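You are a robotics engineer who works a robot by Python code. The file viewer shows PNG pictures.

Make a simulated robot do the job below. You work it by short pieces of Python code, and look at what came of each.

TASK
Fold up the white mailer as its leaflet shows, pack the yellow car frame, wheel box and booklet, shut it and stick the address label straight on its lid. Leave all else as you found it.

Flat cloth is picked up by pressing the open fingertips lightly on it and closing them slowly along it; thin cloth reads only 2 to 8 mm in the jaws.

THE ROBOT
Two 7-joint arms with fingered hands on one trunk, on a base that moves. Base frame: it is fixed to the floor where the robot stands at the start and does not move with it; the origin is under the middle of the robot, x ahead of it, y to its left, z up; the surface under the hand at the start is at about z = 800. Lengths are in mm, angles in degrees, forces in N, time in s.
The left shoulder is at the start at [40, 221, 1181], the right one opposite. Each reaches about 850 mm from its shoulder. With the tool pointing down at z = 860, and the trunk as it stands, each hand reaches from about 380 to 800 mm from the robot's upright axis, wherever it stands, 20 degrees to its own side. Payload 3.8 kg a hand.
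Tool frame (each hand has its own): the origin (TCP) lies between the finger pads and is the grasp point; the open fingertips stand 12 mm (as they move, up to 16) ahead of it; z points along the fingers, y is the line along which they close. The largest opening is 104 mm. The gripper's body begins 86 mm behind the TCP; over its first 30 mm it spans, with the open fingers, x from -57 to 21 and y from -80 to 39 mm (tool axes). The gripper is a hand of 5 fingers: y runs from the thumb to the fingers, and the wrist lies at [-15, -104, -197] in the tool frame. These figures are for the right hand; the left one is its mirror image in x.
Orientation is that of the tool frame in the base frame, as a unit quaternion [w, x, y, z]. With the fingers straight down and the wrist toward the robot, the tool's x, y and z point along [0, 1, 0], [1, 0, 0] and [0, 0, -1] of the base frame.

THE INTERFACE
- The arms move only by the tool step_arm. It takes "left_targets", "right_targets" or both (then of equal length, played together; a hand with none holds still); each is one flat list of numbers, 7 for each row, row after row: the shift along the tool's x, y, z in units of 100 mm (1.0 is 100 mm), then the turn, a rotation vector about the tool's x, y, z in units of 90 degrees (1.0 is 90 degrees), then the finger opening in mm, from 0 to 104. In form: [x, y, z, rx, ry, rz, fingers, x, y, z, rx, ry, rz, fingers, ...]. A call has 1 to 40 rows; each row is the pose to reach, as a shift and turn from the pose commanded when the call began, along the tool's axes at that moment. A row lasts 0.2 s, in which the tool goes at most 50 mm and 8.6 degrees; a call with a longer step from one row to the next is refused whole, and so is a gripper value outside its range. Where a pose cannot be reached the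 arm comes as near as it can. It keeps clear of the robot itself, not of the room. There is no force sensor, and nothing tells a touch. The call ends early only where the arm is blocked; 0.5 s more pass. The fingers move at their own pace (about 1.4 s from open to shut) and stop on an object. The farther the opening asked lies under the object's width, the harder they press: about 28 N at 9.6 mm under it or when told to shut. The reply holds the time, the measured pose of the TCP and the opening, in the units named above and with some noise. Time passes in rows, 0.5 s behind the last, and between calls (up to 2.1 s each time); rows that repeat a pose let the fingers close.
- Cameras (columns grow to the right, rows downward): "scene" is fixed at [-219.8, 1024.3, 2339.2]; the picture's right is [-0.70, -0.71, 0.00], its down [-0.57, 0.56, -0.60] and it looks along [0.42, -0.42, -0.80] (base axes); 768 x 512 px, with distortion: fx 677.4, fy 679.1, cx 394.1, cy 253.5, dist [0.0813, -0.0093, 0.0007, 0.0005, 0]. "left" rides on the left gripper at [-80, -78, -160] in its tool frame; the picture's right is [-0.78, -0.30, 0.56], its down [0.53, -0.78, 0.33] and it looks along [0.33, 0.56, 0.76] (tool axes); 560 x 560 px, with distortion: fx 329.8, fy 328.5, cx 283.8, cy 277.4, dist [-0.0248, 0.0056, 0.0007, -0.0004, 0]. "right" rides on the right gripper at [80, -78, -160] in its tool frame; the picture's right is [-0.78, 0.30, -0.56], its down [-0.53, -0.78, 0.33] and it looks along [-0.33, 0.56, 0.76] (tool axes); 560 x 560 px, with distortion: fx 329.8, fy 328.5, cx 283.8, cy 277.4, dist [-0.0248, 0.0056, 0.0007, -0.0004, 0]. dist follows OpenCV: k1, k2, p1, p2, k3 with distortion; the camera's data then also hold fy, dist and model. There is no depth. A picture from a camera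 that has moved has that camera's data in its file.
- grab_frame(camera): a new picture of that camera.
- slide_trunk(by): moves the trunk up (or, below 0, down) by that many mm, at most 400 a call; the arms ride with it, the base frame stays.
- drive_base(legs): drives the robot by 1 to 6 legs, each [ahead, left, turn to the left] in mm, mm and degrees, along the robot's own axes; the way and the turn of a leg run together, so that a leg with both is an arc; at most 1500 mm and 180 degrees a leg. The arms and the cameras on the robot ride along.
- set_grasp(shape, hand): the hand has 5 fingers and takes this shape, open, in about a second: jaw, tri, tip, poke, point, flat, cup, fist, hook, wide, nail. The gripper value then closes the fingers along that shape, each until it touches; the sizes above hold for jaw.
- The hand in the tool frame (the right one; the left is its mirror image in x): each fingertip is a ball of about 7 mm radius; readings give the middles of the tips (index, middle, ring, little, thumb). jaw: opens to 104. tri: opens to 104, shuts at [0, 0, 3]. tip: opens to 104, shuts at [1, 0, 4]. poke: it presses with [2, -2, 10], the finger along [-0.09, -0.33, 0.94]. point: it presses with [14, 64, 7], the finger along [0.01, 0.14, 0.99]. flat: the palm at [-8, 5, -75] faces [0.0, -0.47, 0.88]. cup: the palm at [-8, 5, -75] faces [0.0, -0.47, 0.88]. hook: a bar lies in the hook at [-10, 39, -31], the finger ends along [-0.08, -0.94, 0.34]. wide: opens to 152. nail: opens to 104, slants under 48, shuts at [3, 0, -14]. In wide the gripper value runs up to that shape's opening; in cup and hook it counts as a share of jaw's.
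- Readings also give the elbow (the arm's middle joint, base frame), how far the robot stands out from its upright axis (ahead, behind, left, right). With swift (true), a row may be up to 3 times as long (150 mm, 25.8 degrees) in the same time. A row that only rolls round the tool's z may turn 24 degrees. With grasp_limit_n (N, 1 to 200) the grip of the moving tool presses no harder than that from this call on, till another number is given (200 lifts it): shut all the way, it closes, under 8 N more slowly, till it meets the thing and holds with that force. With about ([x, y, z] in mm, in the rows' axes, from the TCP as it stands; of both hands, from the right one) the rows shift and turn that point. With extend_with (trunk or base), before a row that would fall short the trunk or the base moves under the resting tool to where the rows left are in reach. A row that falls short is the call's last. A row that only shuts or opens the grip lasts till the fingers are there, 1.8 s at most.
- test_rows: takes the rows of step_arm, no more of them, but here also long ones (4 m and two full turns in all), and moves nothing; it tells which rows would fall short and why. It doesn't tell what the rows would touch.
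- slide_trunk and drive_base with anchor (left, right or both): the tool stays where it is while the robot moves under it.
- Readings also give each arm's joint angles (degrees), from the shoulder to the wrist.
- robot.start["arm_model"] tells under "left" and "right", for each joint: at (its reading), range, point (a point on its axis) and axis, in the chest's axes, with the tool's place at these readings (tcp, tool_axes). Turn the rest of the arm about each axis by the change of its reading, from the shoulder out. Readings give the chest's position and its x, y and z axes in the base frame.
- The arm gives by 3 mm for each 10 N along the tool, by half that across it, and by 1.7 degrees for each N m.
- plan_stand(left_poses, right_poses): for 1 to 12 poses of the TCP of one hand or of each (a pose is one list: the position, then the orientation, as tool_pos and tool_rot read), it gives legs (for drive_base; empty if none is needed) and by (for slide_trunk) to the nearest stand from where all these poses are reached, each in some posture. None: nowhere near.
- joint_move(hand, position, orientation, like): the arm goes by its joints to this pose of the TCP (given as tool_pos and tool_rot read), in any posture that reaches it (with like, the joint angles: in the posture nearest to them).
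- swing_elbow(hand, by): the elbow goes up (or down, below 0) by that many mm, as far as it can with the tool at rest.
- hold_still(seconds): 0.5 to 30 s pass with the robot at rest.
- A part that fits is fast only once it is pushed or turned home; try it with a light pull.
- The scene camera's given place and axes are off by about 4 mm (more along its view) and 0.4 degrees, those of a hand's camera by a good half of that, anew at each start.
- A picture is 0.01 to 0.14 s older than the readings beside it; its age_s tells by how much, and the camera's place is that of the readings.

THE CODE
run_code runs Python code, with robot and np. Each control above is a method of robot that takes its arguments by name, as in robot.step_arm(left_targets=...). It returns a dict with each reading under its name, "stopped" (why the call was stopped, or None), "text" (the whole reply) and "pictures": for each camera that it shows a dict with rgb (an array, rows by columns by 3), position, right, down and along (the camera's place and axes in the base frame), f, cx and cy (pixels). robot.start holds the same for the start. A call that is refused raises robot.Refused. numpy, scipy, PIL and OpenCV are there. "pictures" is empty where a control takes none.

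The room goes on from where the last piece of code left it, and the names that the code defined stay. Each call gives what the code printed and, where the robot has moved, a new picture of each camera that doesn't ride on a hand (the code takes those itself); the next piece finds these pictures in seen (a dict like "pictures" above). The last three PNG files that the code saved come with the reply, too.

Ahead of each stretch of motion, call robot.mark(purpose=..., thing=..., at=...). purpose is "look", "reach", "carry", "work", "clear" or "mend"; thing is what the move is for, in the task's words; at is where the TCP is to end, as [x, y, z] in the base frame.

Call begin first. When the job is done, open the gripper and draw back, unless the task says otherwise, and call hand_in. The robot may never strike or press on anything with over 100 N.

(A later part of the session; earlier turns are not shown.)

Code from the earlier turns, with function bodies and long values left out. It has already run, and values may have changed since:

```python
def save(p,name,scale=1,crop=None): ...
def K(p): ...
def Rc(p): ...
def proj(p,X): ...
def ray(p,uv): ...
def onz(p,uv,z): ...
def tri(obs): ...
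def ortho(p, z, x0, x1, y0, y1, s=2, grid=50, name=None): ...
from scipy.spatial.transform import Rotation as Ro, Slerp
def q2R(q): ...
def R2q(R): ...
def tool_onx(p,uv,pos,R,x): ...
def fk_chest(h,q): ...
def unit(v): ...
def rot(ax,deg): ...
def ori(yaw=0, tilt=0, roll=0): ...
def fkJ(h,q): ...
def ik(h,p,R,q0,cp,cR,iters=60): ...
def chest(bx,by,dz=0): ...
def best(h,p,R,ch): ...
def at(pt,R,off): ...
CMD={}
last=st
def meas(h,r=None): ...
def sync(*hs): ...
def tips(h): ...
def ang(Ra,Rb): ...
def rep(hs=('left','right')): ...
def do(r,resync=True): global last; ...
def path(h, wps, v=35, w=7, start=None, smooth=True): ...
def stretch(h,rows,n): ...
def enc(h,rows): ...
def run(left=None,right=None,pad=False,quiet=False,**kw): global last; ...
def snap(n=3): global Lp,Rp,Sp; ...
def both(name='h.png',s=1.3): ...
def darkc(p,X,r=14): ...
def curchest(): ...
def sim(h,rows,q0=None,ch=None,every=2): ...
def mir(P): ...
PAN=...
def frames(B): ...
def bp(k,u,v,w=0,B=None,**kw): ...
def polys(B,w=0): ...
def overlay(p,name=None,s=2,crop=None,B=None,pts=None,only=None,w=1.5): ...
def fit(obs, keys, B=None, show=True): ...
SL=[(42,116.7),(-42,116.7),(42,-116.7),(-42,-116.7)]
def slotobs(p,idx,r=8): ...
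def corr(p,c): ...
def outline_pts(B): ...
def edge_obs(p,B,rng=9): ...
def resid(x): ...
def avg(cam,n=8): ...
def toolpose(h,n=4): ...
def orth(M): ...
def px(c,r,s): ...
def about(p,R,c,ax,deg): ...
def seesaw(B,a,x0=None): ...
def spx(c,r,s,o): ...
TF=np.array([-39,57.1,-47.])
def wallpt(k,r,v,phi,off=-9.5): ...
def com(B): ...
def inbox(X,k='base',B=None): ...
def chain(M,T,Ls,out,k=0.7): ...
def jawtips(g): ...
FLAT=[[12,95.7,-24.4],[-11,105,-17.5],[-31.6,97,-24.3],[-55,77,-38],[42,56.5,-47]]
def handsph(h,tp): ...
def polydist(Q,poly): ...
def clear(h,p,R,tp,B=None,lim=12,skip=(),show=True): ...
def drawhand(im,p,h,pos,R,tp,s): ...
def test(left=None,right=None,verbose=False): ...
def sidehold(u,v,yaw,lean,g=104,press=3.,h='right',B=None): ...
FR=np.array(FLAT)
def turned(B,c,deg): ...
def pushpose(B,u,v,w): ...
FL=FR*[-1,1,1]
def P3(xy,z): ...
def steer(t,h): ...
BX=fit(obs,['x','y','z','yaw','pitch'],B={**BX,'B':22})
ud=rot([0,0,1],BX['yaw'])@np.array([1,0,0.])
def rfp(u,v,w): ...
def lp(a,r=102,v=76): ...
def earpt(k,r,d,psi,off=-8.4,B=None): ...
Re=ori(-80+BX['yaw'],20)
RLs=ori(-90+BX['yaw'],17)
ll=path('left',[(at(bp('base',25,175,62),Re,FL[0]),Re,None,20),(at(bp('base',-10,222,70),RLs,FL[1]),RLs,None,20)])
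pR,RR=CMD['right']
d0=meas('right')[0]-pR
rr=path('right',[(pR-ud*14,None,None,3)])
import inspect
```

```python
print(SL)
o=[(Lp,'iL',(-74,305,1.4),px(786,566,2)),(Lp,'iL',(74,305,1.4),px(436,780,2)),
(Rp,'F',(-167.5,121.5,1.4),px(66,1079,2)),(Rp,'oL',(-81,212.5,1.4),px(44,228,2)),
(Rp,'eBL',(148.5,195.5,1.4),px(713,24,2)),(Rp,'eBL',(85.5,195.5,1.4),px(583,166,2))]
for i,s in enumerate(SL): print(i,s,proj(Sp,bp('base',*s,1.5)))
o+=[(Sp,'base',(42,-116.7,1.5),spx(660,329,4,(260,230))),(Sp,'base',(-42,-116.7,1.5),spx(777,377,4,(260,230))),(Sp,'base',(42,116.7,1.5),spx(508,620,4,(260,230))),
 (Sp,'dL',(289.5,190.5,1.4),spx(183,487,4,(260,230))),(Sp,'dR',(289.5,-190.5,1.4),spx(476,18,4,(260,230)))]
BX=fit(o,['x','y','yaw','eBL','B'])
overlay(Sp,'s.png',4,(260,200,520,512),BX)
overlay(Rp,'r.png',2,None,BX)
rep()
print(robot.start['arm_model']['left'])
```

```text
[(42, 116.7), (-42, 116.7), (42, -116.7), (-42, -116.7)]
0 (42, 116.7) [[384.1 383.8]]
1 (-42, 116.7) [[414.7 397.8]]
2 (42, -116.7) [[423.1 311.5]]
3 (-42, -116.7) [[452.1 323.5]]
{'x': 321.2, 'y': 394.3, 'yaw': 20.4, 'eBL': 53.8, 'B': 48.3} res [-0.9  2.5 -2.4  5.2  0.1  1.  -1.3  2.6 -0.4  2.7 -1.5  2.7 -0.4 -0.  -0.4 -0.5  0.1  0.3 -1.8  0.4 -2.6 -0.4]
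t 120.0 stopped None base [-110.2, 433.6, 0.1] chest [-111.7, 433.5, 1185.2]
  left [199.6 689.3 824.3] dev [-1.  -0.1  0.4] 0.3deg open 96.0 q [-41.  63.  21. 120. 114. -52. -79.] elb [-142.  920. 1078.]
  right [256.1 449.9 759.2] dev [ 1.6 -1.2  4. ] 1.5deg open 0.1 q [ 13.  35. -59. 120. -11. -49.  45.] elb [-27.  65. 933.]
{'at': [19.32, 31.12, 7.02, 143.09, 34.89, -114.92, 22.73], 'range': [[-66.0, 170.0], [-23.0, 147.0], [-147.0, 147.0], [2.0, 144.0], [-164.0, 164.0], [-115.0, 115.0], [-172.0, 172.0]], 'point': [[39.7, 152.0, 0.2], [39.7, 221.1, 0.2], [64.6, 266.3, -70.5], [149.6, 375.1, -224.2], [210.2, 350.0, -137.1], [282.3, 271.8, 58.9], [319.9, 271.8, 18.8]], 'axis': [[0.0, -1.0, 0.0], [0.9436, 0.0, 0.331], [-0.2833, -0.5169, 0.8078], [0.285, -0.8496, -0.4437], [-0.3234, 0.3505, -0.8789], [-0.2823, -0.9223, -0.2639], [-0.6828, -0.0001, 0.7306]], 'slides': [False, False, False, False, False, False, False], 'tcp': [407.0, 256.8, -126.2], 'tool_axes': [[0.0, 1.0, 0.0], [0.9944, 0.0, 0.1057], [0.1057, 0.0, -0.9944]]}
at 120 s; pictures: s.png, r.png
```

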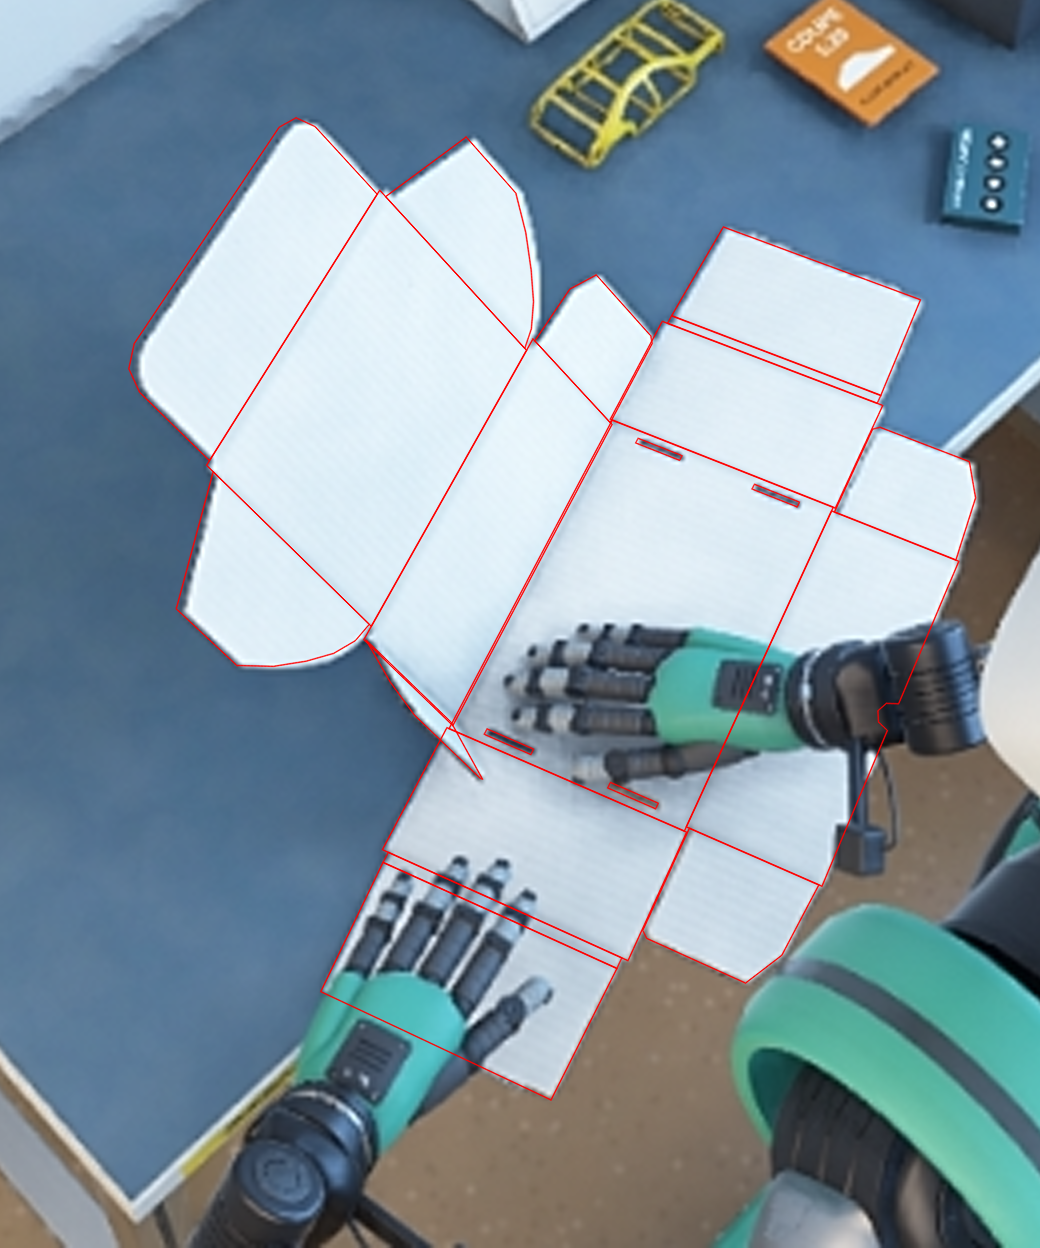

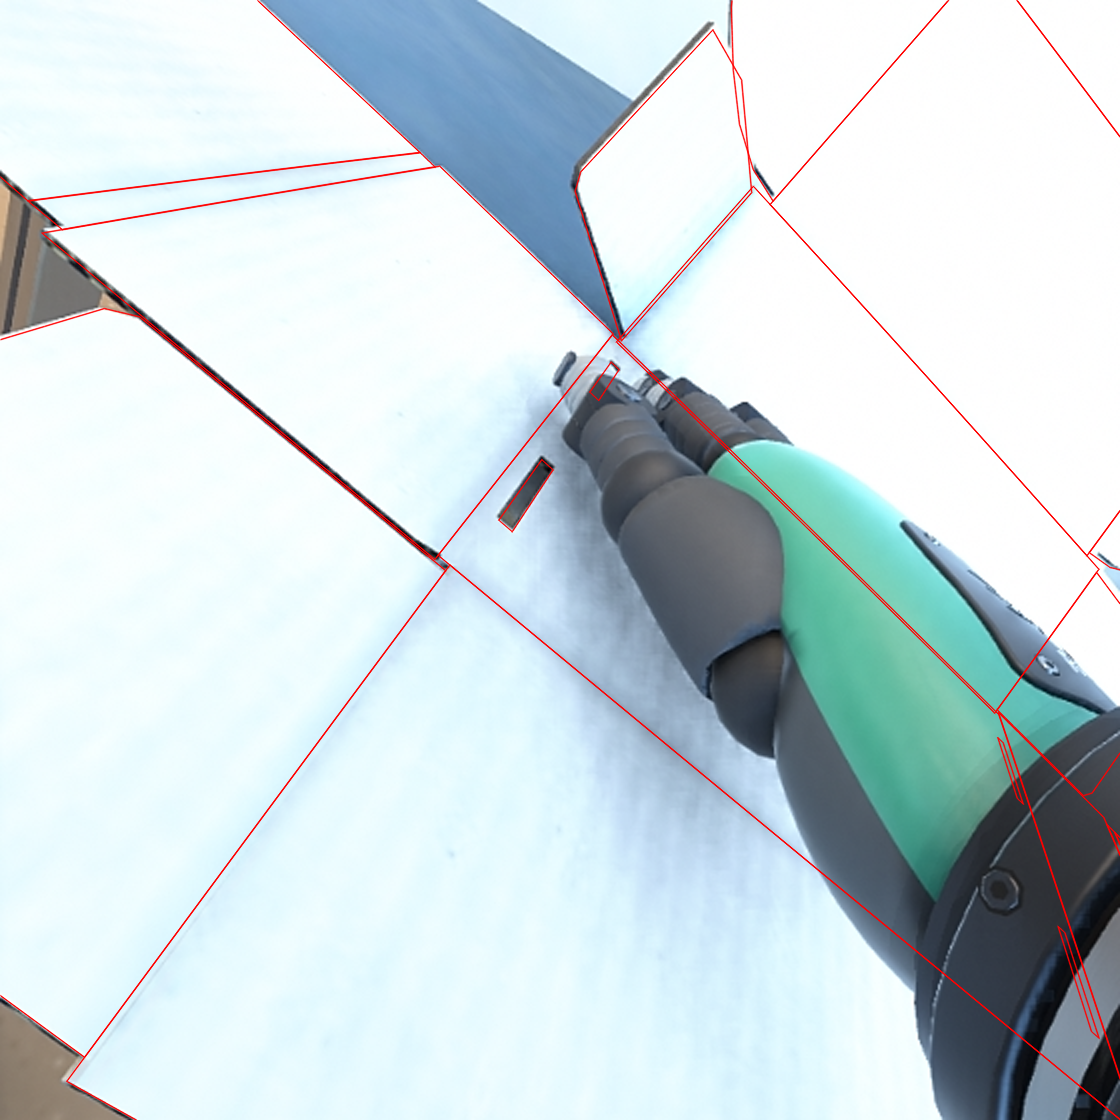

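```python
BX['B']=50;BX['eBL']=55
def bR(B=None): return rot([0,0,1],(B or BX)['yaw'])
def bori(yaw,tilt,roll=0,B=None): return bR(B)@ori(yaw,tilt,roll)
print(np.round(inbox(tips('right')),1)); print(np.round(inbox(tips('left')),1))
print(last['left_fingertips'],last['right_fingertips'])
FL2=FL.copy();FL2[4]=TF
for yw in (-80,-90,-100):
  for tl in (15,10):
    R=bori(yw,tl)
    p=at(bp('base',-64,72,9),R,TF); J=np.array([inbox(p+R@t) for t in FL2])
    p=p+[0,0,8.5-J[:,2].min()]; J=np.array([inbox(p+R@t) for t in FL2])
    print(yw,tl,J.round().tolist())
    for F in (90,110,120,130): 
        print('   ',F,clear('left',p,R,FL2,{**BX,'F':F},show=False,skip=('base','table')))
```

```text
[[ 38.6 102.4   8.7]
 [ 54.5  83.    7.5]
 [ 50.1  59.6   9.4]
 [ 27.7  34.3  10.5]
 [-10.9 122.6  18.8]]
[[-23.8 235.   75.4]
 [ -2.3 223.2  73.4]
 [ 18.5 232.6  74.9]
 [ 42.5 255.4  82. ]
 [-52.4 278.9  84.5]]
[[-10.8, 95.9, -25.2], [11.0, 106.1, -20.0], [31.6, 97.1, -24.3], [55.0, 76.9, -38.0], [-40.4, 57.3, -46.7]] [[11.5, 95.0, -24.9], [-10.6, 106.0, -20.4], [-32.7, 98.1, -24.7], [-53.2, 72.6, -33.4], [40.9, 55.1, -47.2]]
-80 15 [[-30.0, 34.0, 13.0], [-5.0, 28.0, 8.0], [13.0, 41.0, 13.0], [32.0, 67.0, 21.0], [-64.0, 72.0, 25.0]]
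    90 {'F': ('little3', -5), 'eFL': ('thenar', 12)}
    110 {'F': ('little3', -8), 'eFL': ('palm', -9)}
    120 {'F': ('little3', -9), 'eFL': ('palm', -20)}
    130 {'F': ('palm', -13), 'eFL': ('palm', -19)}
-80 10 [[-30.0, 35.0, 14.0], [-6.0, 29.0, 8.0], [13.0, 42.0, 14.0], [32.0, 67.0, 24.0], [-64.0, 72.0, 29.0]]
    90 {'F': ('little3', -5)}
    110 {'F': ('little3', -8), 'eFL': ('palm', -10)}
    120 {'F': ('palm', -11), 'eFL': ('palm', -18)}
    130 {'F': ('palm', -10), 'eFL': ('palm', -17)}
-90 15 [[-37.0, 29.0, 13.0], [-14.0, 18.0, 8.0], [7.0, 28.0, 13.0], [30.0, 50.0, 21.0], [-64.0, 72.0, 25.0]]
    90 {'F': ('little3', -8)}
    110 {'F': ('little3', -8), 'eFL': ('thenar', 9)}
    120 {'F': ('little3', -8), 'eFL': ('palm', -4)}
    130 {'F': ('palm', -12), 'eFL': ('palm', -18)}
-90 10 [[-37.0, 30.0, 14.0], [-14.0, 20.0, 8.0], [7.0, 29.0, 14.0], [30.0, 51.0, 24.0], [-64.0, 72.0, 29.0]]
    90 {'F': ('little3', -8)}
    110 {'F': ('little3', -7), 'eFL': ('thenar', 5)}
    120 {'F': ('little3', -8), 'eFL': ('palm', -8)}
    130 {'F': ('palm', -16), 'eFL': ('palm', -15)}
-100 15 [[-45.0, 25.0, 13.0], [-24.0, 10.0, 8.0], [-2.0, 16.0, 13.0], [25.0, 34.0, 21.0], [-64.0, 72.0, 25.0]]
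    90 {'F': ('little3', -8), 'eBL': ('palm', 3)}
    110 {'F': ('little3', -8), 'eBL': ('palm', 3)}
    120 {'F': ('little3', -8), 'eFL': ('palm', 8), 'eBL': ('palm', 3)}
    130 {'F': ('little2', -9), 'eFL': ('palm', -5), 'eBL': ('palm', 3)}
-100 10 [[-45.0, 26.0, 14.0], [-24.0, 12.0, 8.0], [-2.0, 17.0, 14.0], [25.0, 35.0, 24.0], [-64.0, 72.0, 29.0]]
    90 {'F': ('little3', -8)}
    110 {'F': ('little3', -8)}
    120 {'F': ('little2', -8), 'eFL': ('palm', 3)}
    130 {'F': ('palm', -12), 'eFL': ('palm', -12)}
at 120 s; pictures: none, as the robot has not moved
```

```python
FLm=np.array([[-11,95.8,-25],[11,106,-19.5],[31.6,97.1,-24.3],[55,77,-38],[-40,57.2,-47]]); FRm=FLm*[-1,1,1]
for yw in (-90,-100,-105):
  for tl,rl in ((20,0),(20,8),(20,-8),(15,12),(10,16)):
    R=bori(yw,tl,rl)
    p=at(bp('base',-64,75,9),R,FLm[4]); J=np.array([inbox(p+R@t) for t in FLm])
    p=p+[0,0,8.5-J[:,2].min()]; J=np.array([inbox(p+R@t) for t in FLm])
    print(yw,tl,rl,J.round().astype(int).tolist())
    print('     ',[(F,clear('left',p,R,FRm,{**BX,'F':F},lim=8,show=False,skip=('table',) if F==90 else ('base','table','oL','sL','iL','eBL'))) for F in (90,110,120,130)])
```

```text
-90 20 0 [[-35, 31, 10], [-13, 20, 8], [8, 30, 10], [31, 53, 16], [-64, 75, 18]]
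      [(90, {'base': ('middle3', 0), 'F': ('thumb2', 3), 'eFL': ('thumb2', 7), 'eBL': ('palm', 7), 'oL': ('thenar', 4)}), (110, {'F': ('thumb2', -4), 'eFL': ('thenar', 0)}), (120, {'F': ('thumb2', -7), 'eFL': ('thenar', -6)}), (130, {'F': ('thumb2', -11), 'eFL': ('thenar', -12)})]
-90 20 8 [[-34, 31, 8], [-12, 20, 10], [8, 30, 14], [30, 53, 23], [-64, 75, 12]]
      [(90, {'base': ('thumb2', -1), 'F': ('thumb2', 3), 'eFL': ('thumb2', 7), 'oL': ('thenar', 0)}), (110, {'F': ('thumb2', -1), 'eFL': ('thenar', 1)}), (120, {'F': ('thumb2', -4), 'eFL': ('thenar', -4)}), (130, {'F': ('thumb2', -7), 'eFL': ('palm', -11)})]
-90 20 -8 [[-36, 31, 15], [-15, 20, 10], [6, 30, 8], [30, 53, 11], [-64, 75, 26]]
      [(90, {'base': ('ring3', 0), 'F': ('thumb2', 3), 'eFL': ('thumb2', 7), 'eBL': ('palm', 4)}), (110, {'F': ('thumb2', -7), 'eFL': ('thumb2', -2)}), (120, {'F': ('thumb2', -11), 'eFL': ('thenar', -9)}), (130, {'F': ('thumb2', -9), 'eFL': ('thenar', -16)})]
-90 15 12 [[-33, 32, 8], [-11, 21, 10], [8, 31, 17], [30, 54, 30], [-64, 75, 13]]
      [(90, {'base': ('index3', 0), 'F': ('thumb2', 3), 'eFL': ('thumb2', 6), 'oL': ('thumb2', 8)}), (110, {'F': ('thumb2', -3), 'eFL': ('thenar', -4)}), (120, {'F': ('thumb2', -6), 'eFL': ('thenar', -10)}), (130, {'F': ('palm', -12), 'eFL': ('palm', -19)})]
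-90 10 16 [[-32, 33, 8], [-10, 22, 11], [9, 32, 20], [29, 54, 36], [-64, 75, 15]]
      [(90, {'base': ('index3', 0), 'F': ('thumb2', 2), 'eFL': ('thenar', 4)}), (110, {'F': ('thumb2', -4), 'eFL': ('thenar', -9)}), (120, {'F': ('thumb2', -10), 'eFL': ('palm', -19)}), (130, {'F': ('palm', -13), 'eFL': ('palm', -17)})]
-100 20 0 [[-43, 27, 10], [-23, 12, 8], [-1, 18, 10], [26, 37, 16], [-64, 75, 18]]
      [(90, {'base': ('middle3', 0), 'F': ('thumb3', 6), 'eBL': ('palm', -8), 'oL': ('thenar', 4)}), (110, {'F': ('thumb3', -1), 'eFL': ('thumb2', 7)}), (120, {'F': ('thumb3', -5), 'eFL': ('thumb2', 3)}), (130, {'F': ('thumb3', -9), 'eFL': ('thenar', -3)})]
-100 20 8 [[-42, 27, 8], [-23, 12, 10], [-1, 18, 14], [25, 37, 23], [-64, 75, 12]]
      [(90, {'base': ('thumb2', -1), 'F': ('thumb3', 6), 'eBL': ('palm', -3), 'oL': ('thenar', 0)}), (110, {'F': ('thumb3', 1)}), (120, {'F': ('thumb3', -2), 'eFL': ('thumb2', 5)}), (130, {'F': ('thumb3', -5), 'eFL': ('thenar', -1)})]
-100 20 -8 [[-44, 27, 15], [-25, 12, 10], [-3, 18, 8], [25, 37, 11], [-64, 75, 26]]
      [(90, {'base': ('ring3', 0), 'F': ('thumb3', 6), 'eBL': ('palm', -11)}), (110, {'F': ('thumb3', -4), 'eFL': ('thumb2', 5)}), (120, {'F': ('thumb3', -9), 'eFL': ('thumb2', -1)}), (130, {'F': ('thumb2', -11), 'eFL': ('thumb2', -7)})]
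-100 15 12 [[-41, 27, 8], [-21, 12, 10], [0, 19, 17], [25, 38, 30], [-64, 75, 13]]
      [(90, {'base': ('index3', 0), 'F': ('thumb3', 6)}), (110, {'F': ('thumb3', 1), 'eFL': ('thumb2', 6)}), (120, {'F': ('thumb3', -3), 'eFL': ('thenar', 0)}), (130, {'F': ('palm', -6), 'eFL': ('palm', -8)})]
-100 10 16 [[-40, 28, 8], [-20, 14, 11], [0, 20, 20], [24, 38, 36], [-64, 75, 15]]
      [(90, {'base': ('index3', 0), 'F': ('thumb2', 6)}), (110, {'F': ('thumb2', -1), 'eFL': ('thenar', 2)}), (120, {'F': ('thumb2', -5), 'eFL': ('thenar', -6)}), (130, {'F': ('palm', -14), 'eFL': ('palm', -18)})]
-105 20 0 [[-47, 25, 10], [-29, 8, 8], [-7, 13, 10], [22, 29, 16], [-64, 75, 18]]
      [(90, {'base': ('middle3', 0), 'F': ('thumb3', 6), 'eBL': ('palm', -15), 'oL': ('thenar', 4)}), (110, {'F': ('thumb3', -1)}), (120, {'F': ('thumb3', -5), 'eFL': ('thumb2', 6)}), (130, {'F': ('thumb3', -9), 'eFL': ('thumb2', 1)})]
-105 20 8 [[-47, 25, 8], [-28, 8, 10], [-6, 13, 14], [21, 30, 23], [-64, 75, 12]]
      [(90, {'base': ('thumb2', -1), 'F': ('thumb3', 6), 'eBL': ('palm', -9), 'oL': ('thenar', 0)}), (110, {'F': ('thumb3', 1)}), (120, {'F': ('thumb3', -2)}), (130, {'F': ('thumb3', -5), 'eFL': ('thenar', 3)})]
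-105 20 -8 [[-49, 26, 15], [-31, 9, 10], [-8, 13, 8], [21, 30, 11], [-64, 75, 26]]
      [(90, {'base': ('ring3', 0), 'F': ('thumb3', 6), 'eBL': ('palm', -19)}), (110, {'F': ('thumb3', -4)}), (120, {'F': ('thumb3', -9), 'eFL': ('thumb2', 2)}), (130, {'F': ('thumb2', -10), 'eFL': ('thumb2', -4)})]
-105 15 12 [[-45, 26, 8], [-27, 9, 10], [-6, 13, 17], [21, 30, 30], [-64, 75, 13]]
      [(90, {'base': ('index3', 0), 'F': ('thumb3', 6), 'eBL': ('palm', 4)}), (110, {'F': ('thumb3', 1)}), (120, {'F': ('thumb3', -3), 'eFL': ('thenar', 4)}), (130, {'F': ('thumb3', -6), 'eFL': ('thenar', -4)})]
-105 10 16 [[-44, 26, 8], [-25, 10, 11], [-5, 14, 20], [20, 31, 36], [-64, 75, 15]]
      [(90, {'base': ('index3', 0), 'F': ('thumb3', 6)}), (110, {'F': ('thumb3', 0), 'eFL': ('thenar', 7)}), (120, {'F': ('thumb3', -3), 'eFL': ('thenar', -2)}), (130, {'F': ('palm', -12), 'eFL': ('palm', -13)})]
at 120 s; pictures: none, as the robot has not moved
```

```python
def mind(h,p,R,tp,B,k):
    S,N=handsph(h,tp);X=S[:,:3]@R.T+p;T=frames(B)
    d=polydist((X-T[k][1])@T[k][0],PAN[k][3])-S[:,3]-1.4;i=d.argmin();return d[i],str(N[i]),inbox(X[i],'base',B)
def touch(h,p,R,tp,B,k,dirn,gap=0.,back=25):
    # slide the hand along dirn till it is gap from panel k
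    p=p-dirn*back
    for _ in range(60):
        d,n,x=mind(h,p,R,tp,B,k)
        if abs(d-gap)<.05: break
        p=p+dirn*np.clip(d-gap,-3,3)
    return p,n,x
def Rr(hd,be): return bR()@rot([0,1,0],-be)@ori(hd,28)
def Fpose(phi,r,v,hd,be,gap=0.):
    R=Rr(hd,be);B={**BX,'F':phi};n=frames(B)['F'][0][:,2]
    p=at(wallpt('F',r,v,phi,-8.4),R,FRm[2]); p,nm,x=touch('right',p,R,FRm,B,'F',n,gap); return p,R,nm,x
def Fedge(phi,ov,v,hd,be,gap=0.):
    R=Rr(hd,be);B={**BX,'F':phi};a=bR()@[np.cos(np.radians(be)),0,np.sin(np.radians(be))];n=bR()@[np.sin(np.radians(be)),0,-np.cos(np.radians(be))]
    p=at(wallpt('F',88,v,phi,0)+a*ov-n*8,R,FRm[2]); p,nm,x=touch('right',p,R,FRm,B,'F',n,gap); return p,R,nm,x
for hd in (30,38,45):
    print('hd',hd)
    rows=[]
    for phi in (0,30,60,90,110):
        p,R,nm,x=Fpose(phi,75,45,hd,20);rows.append((p,R,104));print(' ',phi,nm,x.round(),clear('right',p,R,FRm,{**BX,'F':phi},lim=20,show=False,skip=('F',)))
    for phi,be in ((118,20),(140,5),(160,-5),(175,-10)):
        p,R,nm,x=Fedge(phi,20,45,hd,be);rows.append((p,R,104));print(' ',phi,nm,x.round(),clear('right',p,R,FRm,{**BX,'F':phi},lim=10,show=False,skip=('F',)))
    q,e,m,P=best('right',rows[0][0],rows[0][1],curchest());sim('right',rows,q,every=2)
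    test(right=rows)
```

```text
hd 30
  0 ring2 [-170.   37.   -9.] {}
  30 ring3 [-149.   45.   30.] {}
  60 ring3 [-124.   45.   61.] {}
  90 ring3 [-88.  45.  75.] {}
  110 ring3 [-62.  45.  73.] {}
  118 index3 [-43.  81.  84.] {}
  140 index3 [-15.  81.  64.] {}
  160 index3 [ 1. 81. 38.] {}
  175 index3 [ 7. 81. 16.] {'base': ('ring3', 4), 'table': ('ring3', 6)}
   0 p [115. 355. 698.] e0 m38 [-20.  53. -51. 106.  34.  36. -28.] elb [-136.   -9. 1000.] wr [-23. 191. 764.]
   2 p [143. 366. 772.] e0 m22 [-21.  61. -46. 122.  49.  27. -39.] elb [-123.  -33. 1029.] wr [  6. 202. 837.]
   4 p [202. 387. 784.] e0 m23 [-10.  56. -47. 121.  55.  18. -41.] elb [-102.  -17. 1001.] wr [ 64. 224. 850.]
   6 p [246. 404. 794.] e0 m20 [-17.  31. -22. 124.  52. -25. -40.] elb [-145.   70.  935.] wr [130. 248. 905.]
   8 p [251. 406. 761.] e0 m24 [ -7.  31. -27. 120.  42. -39. -21.] elb [-102.   74.  924.] wr [168. 262. 911.]
right 9 rows: right hand would fall short: row 1 (row 1: the arm would meet the robot's body; short by 38.0 mm and 8.0 degrees; another posture of the arm reaches the last pose; with extend_with the robot looks for a place from which the rows are in reach)
hd 38
  0 ring2 [-169.   36.   -9.] {}
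  30 ring3 [-149.   45.   30.] {}
  60 ring3 [-124.   45.   61.] {}
  90 ring3 [-88.  45.  75.] {}
  110 ring3 [-62.  45.  73.] {}
  118 middle2 [-41.  56.  87.] {}
  140 middle2 [-12.  56.  66.] {}
  160 middle2 [ 5. 56. 39.] {}
  175 middle2 [10. 56. 17.] {'base': ('ring3', 2), 'table': ('ring3', 5)}
   0 p [121. 345. 698.] e0 m38 [-10.  59. -58. 106.  31.  35. -23.] elb [-102.  -26. 1013.] wr [  4. 168. 769.]
   2 p [149. 356. 772.] e0 m22 [-10.  67. -53. 122.  42.  26. -30.] elb [ -90.  -48. 1048.] wr [ 33. 179. 843.]
   4 p [208. 378. 785.] e0 m24 [  1.  62. -54. 120.  43.  18. -25.] elb [ -67.  -35. 1023.] wr [ 91. 200. 856.]
   6 p [252. 394. 793.] e0 m23 [ 12.  58. -52. 121.  51.  -7. -17.] elb [ -33.  -22. 1008.] wr [159. 225. 906.]
   8 p [257. 396. 760.] e0 m29 [ 21.  54. -57. 115.  58. -21. -13.] elb [ -3.  -7. 999.] wr [195. 239. 907.]
right 9 rows: right hand would fall short: row 1 (row 1: the arm would meet the robot's body; short by 18.0 mm and 4.0 degrees; another posture of the arm reaches the last pose; with extend_with the robot looks for a place from which the rows are in reach)
hd 45
  0 little2 [-168.    4.   -7.] {}
  30 little3 [-151.   11.   31.] {}
  60 ring3 [-124.   45.   61.] {}
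  90 ring3 [-88.  45.  75.] {}
  110 ring3 [-62.  45.  73.] {}
  118 middle2 [-42.  54.  86.] {}
  140 middle2 [-13.  54.  66.] {}
  160 middle2 [ 3. 54. 39.] {}
  175 middle2 [ 9. 54. 17.] {'base': ('ring3', 2), 'table': ('ring3', 5)}
   0 p [127. 338. 698.] e0 m39 [  3.  64. -70. 105.  29.  35. -20.] elb [ -67.  -37. 1027.] wr [ 30. 151. 775.]
   2 p [155. 348. 773.] e0 m23 [  4.  72. -65. 121.  36.  26. -21.] elb [ -60.  -57. 1066.] wr [ 59. 161. 850.]
   4 p [214. 370. 786.] e0 m26 [ 15.  67. -66. 118.  32.  19. -11.] elb [ -36.  -45. 1044.] wr [117. 183. 863.]
   6 p [258. 387. 793.] e0 m27 [ 47.  64. -87. 117.  30.   4.  15.] elb [  32.  -36. 1065.] wr [185. 209. 907.]
   8 p [263. 388. 759.] e0 m31 [  75.   55. -116.  110.   33.    3.   33.] elb [ 101.  -12. 1101.] wr [222. 222. 903.]
right 9 rows: every row is in reach
at 120 s; pictures: scene
```

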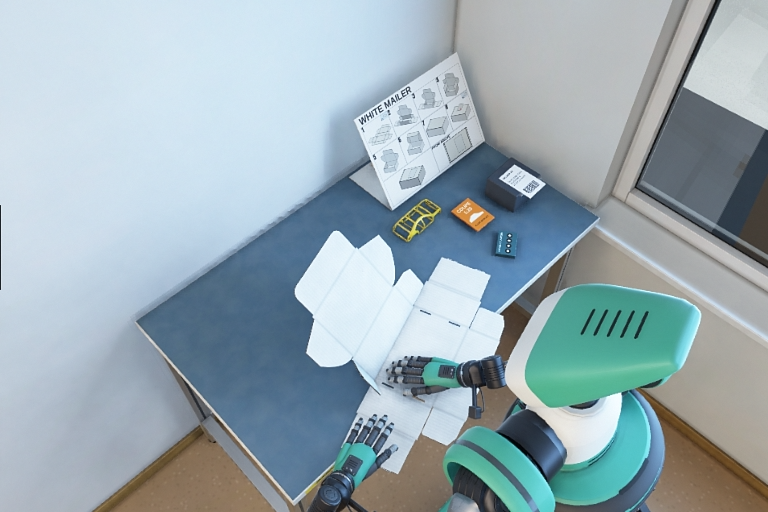

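```python
def hh(pl,Rl,tl,pr,Rr_,tr):
    S,N=handsph('left',tl);X=S[:,:3]@Rl.T+pl;S2,N2=handsph('right',tr);X2=S2[:,:3]@Rr_.T+pr
    D=np.linalg.norm(X[:,None]-X2[None],axis=2)-S[:,3:4]-S2[:,3][None];i,j=np.unravel_index(D.argmin(),D.shape);return round(float(D[i,j])),str(N[i]),str(N2[j])
RL=bori(-100,15,12);pL=at(bp('base',-65,75,9),RL,FLm[4]);pL=pL+[0,0,8.4-min(inbox(pL+RL@t)[2] for t in FLm)]
Z=np.array([0,0,1.]);ud=bR()[:,0];vd=bR()[:,1]
HD=48;BE=28
p0,R0,nm,x=Fpose(0,74,42,HD,BE,gap=6);print(nm,x)
Rw=[(CMD['right'][0]+Z*22,CMD['right'][1]),
    (at(bp('base',-100,0,35),Rr(40,5),FRm[2]),Rr(40,5)),
    (at(bp('base',-186,-25,22),Rr(HD+4,20),FRm[2]),Rr(HD+4,20)),
    (at(bp('base',-188,-22,-22),Rr(HD+4,BE),FRm[2]),Rr(HD+4,BE)),
    (p0-Z*4,R0)]
rr=path('right',Rw,v=35,w=7)
RL1=bori(-96,15,8)
Lw=[(at(bp('base',-20,130,50),RL1,FLm[1]),RL1),(pL+Z*18+vd*15,RL),(pL+Z*4,RL,None,18),(pL-Z*9,RL,None,7)]
ll=path('left',Lw,v=28,w=7)
ll=[(CMD['left'][0],CMD['left'][1],104)]*max(0,len(rr)-len(ll))+ll
print(len(rr),len(ll))
for a,b in zip(ll,rr): print(hh(a[0],a[1],FRm,b[0],b[1],FRm),clear('left',a[0],a[1],FRm,show=False,lim=8),clear('right',b[0],b[1],FRm,show=False,lim=8))
test(ll,rr)
sim('left',ll,every=4);sim('right',rr,every=3)
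```

```text
little3 [-162.1    3.1  -14.4]
12 12
(98, 'middle3', 'thumb3') {} {}
(99, 'middle3', 'thumb3') {} {}
(94, 'middle3', 'index3') {} {}
(94, 'middle3', 'index3') {} {}
(99, 'middle3', 'middle3') {} {}
(107, 'index3', 'middle3') {} {}
(120, 'index3', 'middle3') {} {}
(141, 'index3', 'middle3') {} {}
(145, 'index3', 'ring3') {} {}
(138, 'thumb3', 'middle3') {'base': ('index3', 4), 'table': ('index3', 7)} {}
(110, 'thumb3', 'middle3') {'base': ('index3', -3), 'oL': ('thumb2', 5), 'table': ('index3', 0)} {}
(83, 'thumb3', 'ring3') {'base': ('index3', -8), 'F': ('thumb3', 6), 'eBL': ('palm', 5), 'oL': ('thenar', -1), 'table': ('index3', -6)} {}
left 12 rows: every row is in reach
right 12 rows: every row is in reach
   0 p [201. 689. 824.] e0 m24 [-36.  57.  19. 120. 108. -57. -76.] elb [-154.  904. 1049.] wr [162. 843. 982.]
   4 p [233. 594. 802.] e0 m21 [-11.  60. -13. 123.  89. -44. -66.] elb [ -92.  903. 1026.] wr [187. 739. 966.]
   8 p [273. 505. 779.] e0 m29 [ 14.  48. -38. 115.  74. -42. -57.] elb [-24. 861. 979.] wr [226. 651. 942.]
   11 p [277. 494. 755.] e0 m33 [ 18.  48. -46. 111.  74. -38. -58.] elb [-10. 857. 978.] wr [231. 640. 918.]
   0 p [248. 441. 776.] e0 m19 [ 15.  39. -60. 125.  -8. -50.  44.] elb [-19.  47. 945.] wr [127. 342. 936.]
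   3 p [196. 356. 767.] e0 m16 [ -3.  65. -48. 128. -22. -10.  55.] elb [ -73.  -42. 1036.] wr [ 92. 207. 897.]
   6 p [148. 282. 749.] e0 m28 [-38.  60. -12. 116. -26.  31.  38.] elb [-153.  -38. 1052.] wr [ 65.  99. 846.]
   9 p [138. 268. 687.] e0 m41 [-25.  50. -24.  93. -21.  53.  13.] elb [-148.   -5. 1000.] wr [ 52.  71. 749.]
   11 p [144. 337. 684.] e0 m46 [-20.  46. -33.  96. -17.  43.   9.] elb [-144.   14.  977.] wr [ 47. 143. 742.]
at 120 s; pictures: scene
```

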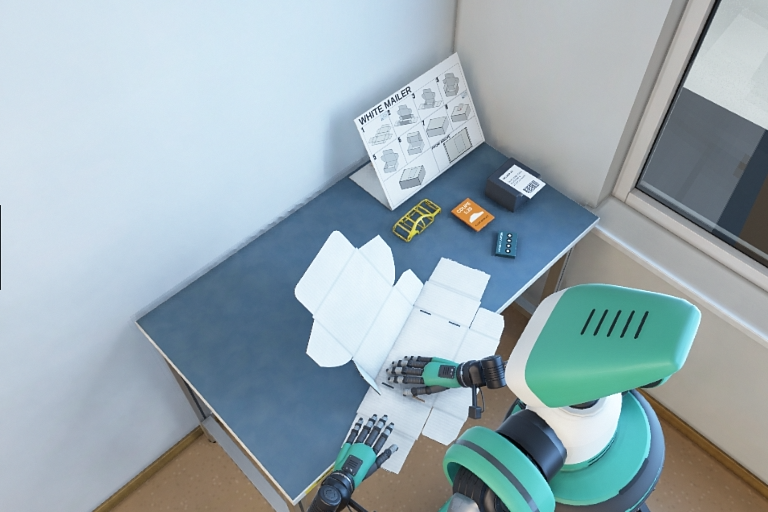

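```python
def slerpR(A,B_,t): return Slerp([0,1],Ro.from_matrix(np.array([A,B_])))(np.clip(t,0,1)).as_matrix()
def FR_(phi): return slerpR(bori(47,54),Rr(45,28),(phi-30)/80)
def Fpose(phi,r,v,R,gap=0.):
    B={**BX,'F':phi};n=frames(B)['F'][0][:,2]
    p=at(wallpt('F',r,v,phi,-8.4),R,FRm[2]); p,nm,x=touch('right',p,R,FRm,B,'F',n,gap); return p,R,nm,x
p0,R0,nm,x=Fpose(0,72,50,FR_(0),gap=6);print(nm,x,[inbox(p0+R0@t).round().tolist() for t in FRm])
Rw=[(CMD['right'][0]+Z*22,CMD['right'][1]),
    (at(bp('base',-100,10,35),bori(38,32),FRm[2]),bori(38,32)),
    (at(bp('base',-188,-5,20),bori(52,46),FRm[2]),bori(52,46)),
    (at(bp('base',-188,-2,-24),bori(52,52),FRm[2]),bori(52,52)),
    (p0-Z*4,R0)]
rr=path('right',Rw,v=32,w=7)
ll=path('left',Lw,v=28,w=7)
ll=[(CMD['left'][0],CMD['left'][1],104)]*max(0,len(rr)-len(ll))+ll
print(len(rr),len(ll))
for a,b in zip(ll,rr): print(hh(a[0],a[1],FRm,b[0],b[1],FRm),clear('right',b[0],b[1],FRm,show=False,lim=8))
if test(ll,rr):
    robot.mark(purpose='reach',thing='front wall of the white mailer',at=list(map(float,rr[-1][0])))
    run(ll,rr,pad=True)
    print(np.round(inbox(tips('left')),1));print(np.round(inbox(tips('right')),1))
    snap();overlay(Sp,'s.png',3,(260,200,540,512),BX);overlay(Lp,'l.png',2,None,BX);overlay(Rp,'r.png',1.5,None,BX)
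```

```text
middle3 [-160.3   70.7  -14.4] [[-184.0, 78.0, -19.0], [-160.0, 71.0, -14.0], [-152.0, 50.0, -19.0], [-150.0, 17.0, -27.0], [-232.0, 68.0, -38.0]]
13 13
(95, 'middle3', 'thumb3') {}
(117, 'middle3', 'thumb3') {}
(111, 'middle3', 'index3') {}
(105, 'middle3', 'index3') {}
(105, 'middle3', 'middle3') {}
(107, 'index3', 'middle3') {}
(112, 'index3', 'middle3') {}
(127, 'index3', 'middle3') {}
(146, 'index3', 'ring3') {}
(139, 'thumb3', 'middle3') {}
(127, 'thumb3', 'middle3') {}
(103, 'thumb3', 'ring3') {}
(79, 'thumb3', 'ring3') {}
left 13 rows: every row is in reach
right 13 rows: every row is in reach
t 123.1 stopped None base [-110.3, 433.7, 0.1] chest [-111.8, 433.8, 1185.1]
  left [278.3 493.  758.3] dev [ 1.1 -0.6  3.2] 1.1deg open 0.3 q [ 12.  42. -37. 110.  73. -44. -62.] elb [-28. 842. 956.]
  right [118.9 366.7 684.2] dev [ 0.6  0.8 -1.5] 0.3deg open 0.1 q [-20.  37. -29.  89. -28.  54.  34.] elb [-149.   47.  952.]
[[-42.   25.6   6.3]
 [-22.3  11.8   7.9]
 [ -0.4  18.6  12.7]
 [ 24.6  37.8  24.9]
 [-64.8  76.    9.2]]
[[-183.3   80.   -23.8]
 [-160.2   72.5  -19.9]
 [-149.3   49.7  -24.5]
 [-149.6   20.1  -38.7]
 [-233.3   68.2  -44.8]]
at 123 s; pictures: scene, s.png, l.png, r.png
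```

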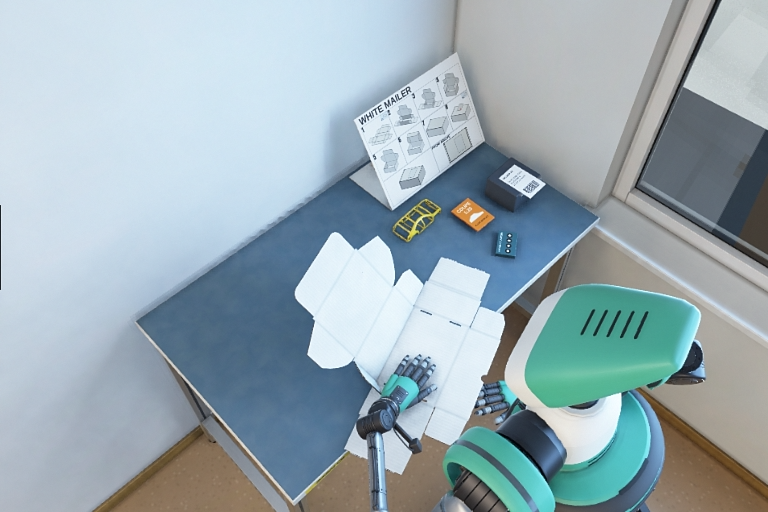

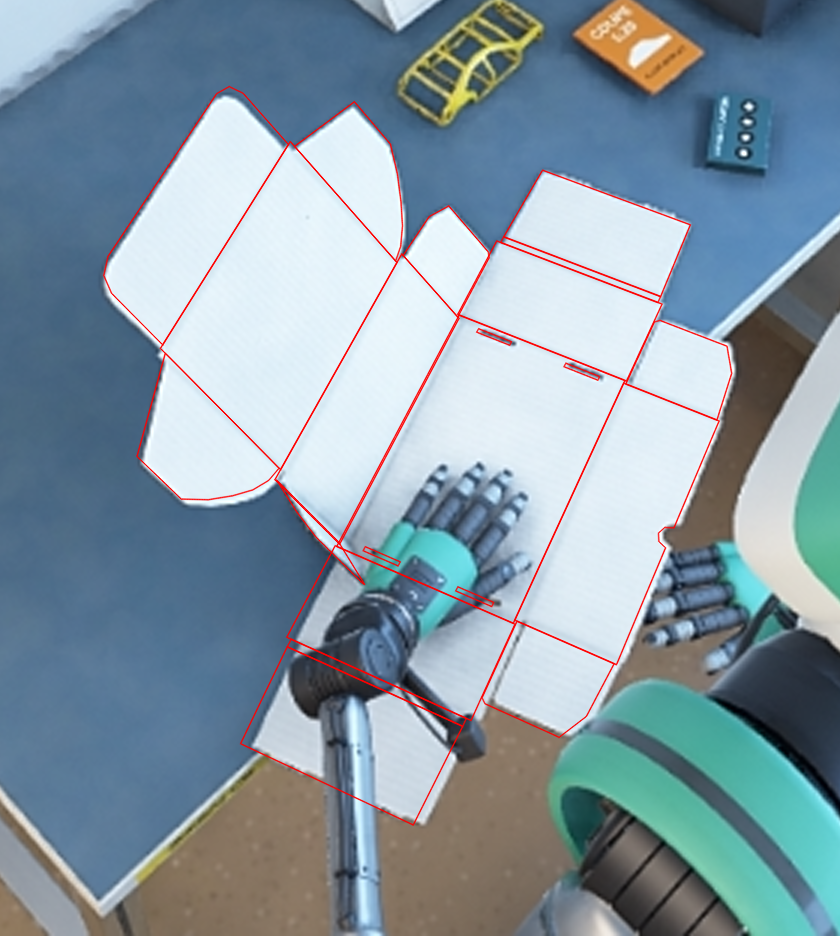

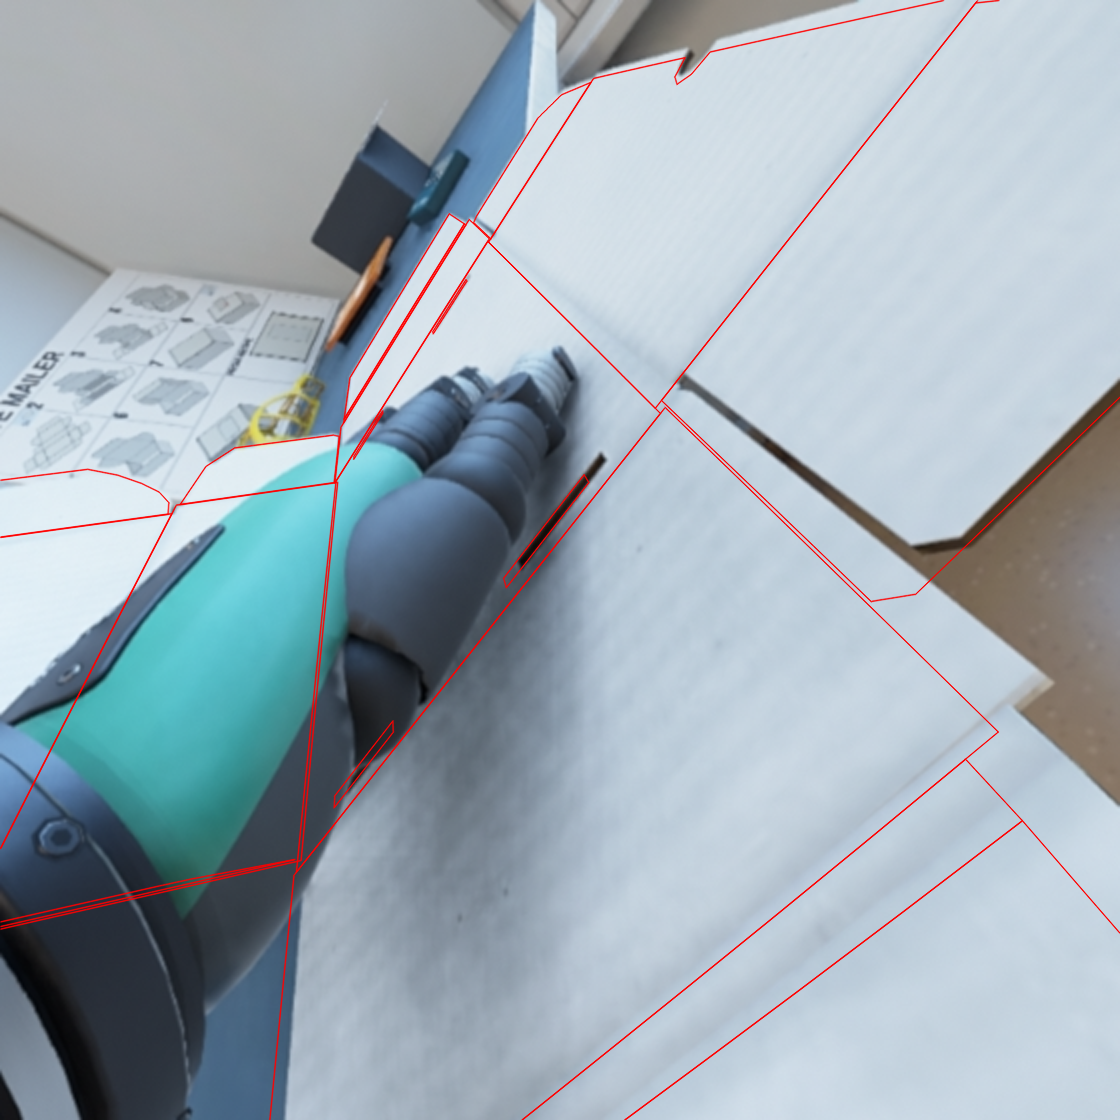

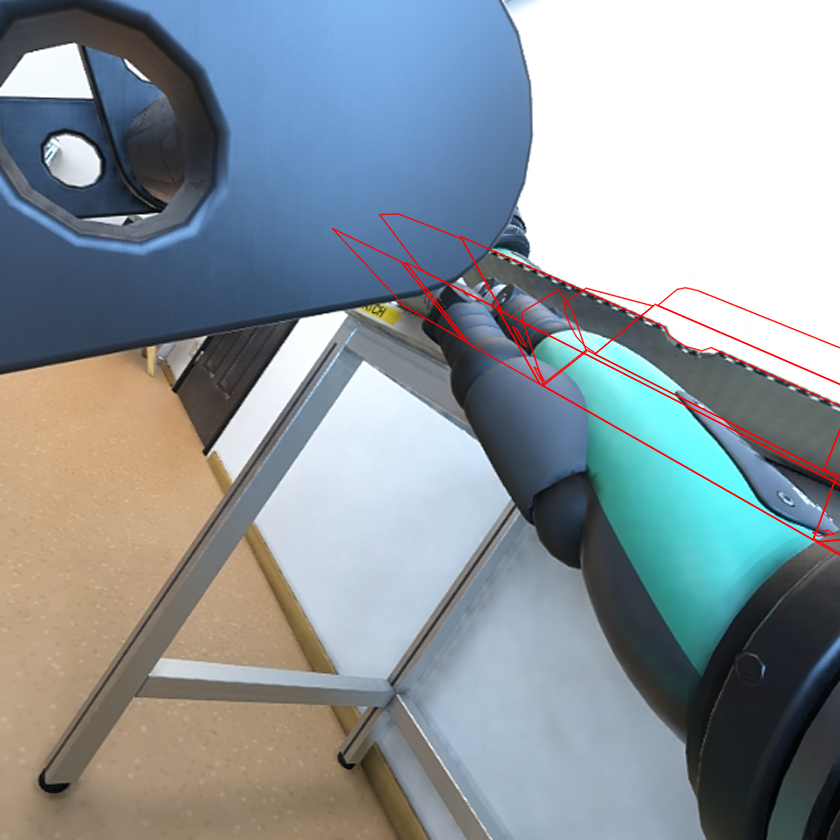

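```python
o=[(Lp,'base',(-80.5,121.5,1.4),px(684,378,2)),(Lp,'oL',(-81,212.5,1.4),px(1048,678,2)),(Lp,'eFL',(-81.5,192,1.4),px(917,545,2)),(Lp,'base',(-57,116.7,1.4),px(602,455,2))]+slotobs(Sp,[2,3],5)
BX=fit(o,['x','y','yaw']);ud=bR()[:,0];vd=bR()[:,1]
overlay(Lp,'l.png',1.5,None,BX)
print(np.round(inbox(tips('left')),1));print(np.round(inbox(tips('right')),1))
print(clear('left',*meas('left'),FRm,show=False))
rr=[]
for phi in (0,6,15,26,38,50,62,74,84,92,98):
    R=FR_(phi);p,R,nm,x=Fpose(phi,72+4*min(1,phi/50),50,R);rr.append((p,R,104));print(phi,nm,x.round(),hh(*CMD['left'],FRm,p,R,FRm))
test(right=rr)
```

```text
{'x': 315.1, 'y': 391.3, 'yaw': 20.5} res [-2.6 -1.6  2.5 -2.5 -2.7  3.8 -0.   0.2  1.8  0.9  2.1  1.3]
[[-35.2  26.4   6.3]
 [-15.4  12.5   7.9]
 [  6.5  19.3  12.7]
 [ 31.5  38.5  24.9]
 [-57.8  76.8   9.2]]
[[-176.3   81.   -23.8]
 [-153.2   73.6  -19.9]
 [-142.4   50.7  -24.5]
 [-142.8   21.1  -38.7]
 [-226.4   69.4  -44.8]]
{'base': ('index3', -4), 'eBL': ('palm', 0), 'oL': ('thenar', 2), 'table': ('index3', -2)}
0 middle3 [-160.   71.   -8.] (84, 'thumb3', 'ring3')
6 middle3 [-162.   71.    0.] (84, 'thumb3', 'ring3')
15 middle3 [-162.   71.   13.] (83, 'thumb3', 'ring3')
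26 middle3 [-159.   71.   29.] (83, 'thumb3', 'ring3')
38 ring3 [-144.   50.   40.] (81, 'thumb3', 'ring3')
50 ring3 [-135.   50.   53.] (79, 'thumb3', 'ring3')
62 ring3 [-123.   50.   63.] (76, 'thumb3', 'ring3')
74 ring3 [-109.   50.   71.] (72, 'thumb3', 'ring3')
84 ring3 [-96.  50.  75.] (65, 'index1', 'ring3')
92 ring3 [-85.  50.  76.] (58, 'index1', 'ring3')
98 ring3 [-77.  50.  76.] (53, 'index1', 'ring3')
right 11 rows: every row is in reach
at 123 s; pictures: scene, l.png
```

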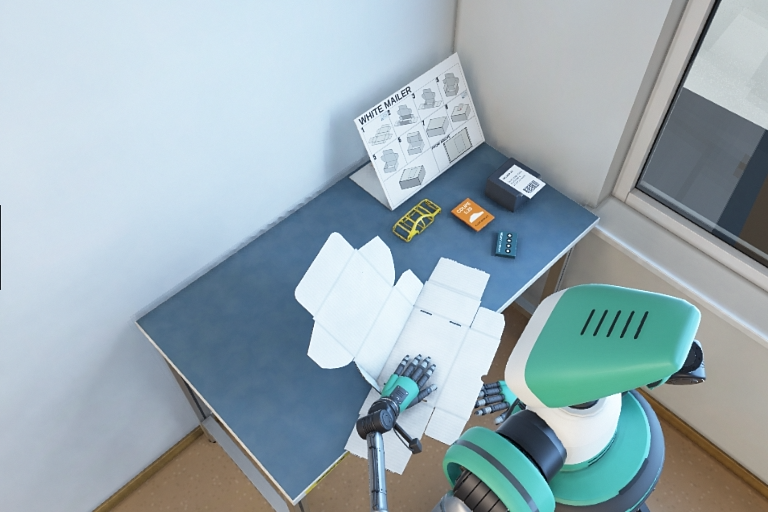

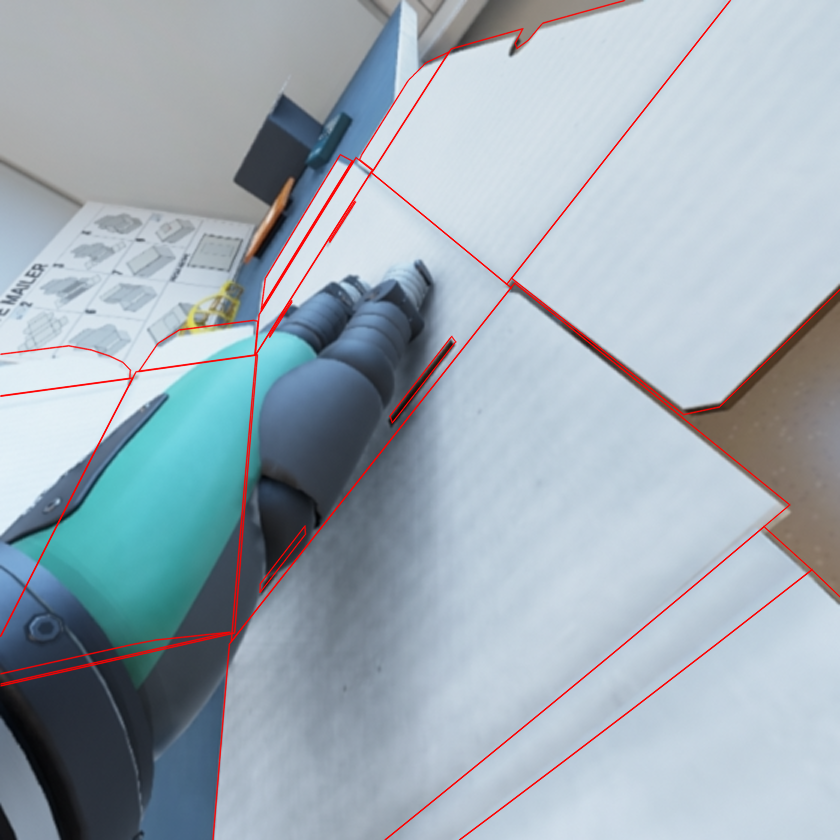

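```python
ll=[(CMD['left'][0]-Z*5,CMD['left'][1],104)]
robot.mark(purpose='work',thing='front wall of the white mailer',at=list(map(float,rr[-1][0])))
run(ll,rr,pad=True)
print(np.round(inbox(tips('left')),1));print(np.round(inbox(tips('right')),1))
BX['F']=95
snap();overlay(Sp,'s.png',3,(260,200,540,512),BX);overlay(Lp,'l.png',2,None,BX);overlay(Rp,'r.png',2,None,BX)
```

```text
t 125.8 stopped None base [-110.2, 433.6, 0.1] chest [-112.1, 432.7, 1185.3]
  left [278.3 492.5 758. ] dev [ 1.1 -1.1  7.9] 2.1deg open 95.9 q [ 11.  42. -36. 110.  75. -43. -63.] elb [-29. 838. 956.]
  right [200.5 372.  783.9] dev [ 0.3 -1.4  0.9] 0.5deg open 0.1 q [-22.  45. -23. 114. -34.  31.  36.] elb [-146.   14.  978.]
[[-34.4  28.4   4.9]
 [-14.7  13.8   6.8]
 [  7.3  19.7  13.5]
 [ 32.4  39.   25.2]
 [-56.7  76.3   9.3]]
[[-106.9   79.2   65.7]
 [ -86.7   70.4   75.7]
 [ -79.    47.1   86.8]
 [ -77.7   15.1   73.1]
 [-154.7   66.2   40.5]]
at 126 s; pictures: scene, s.png, l.png, r.png
```

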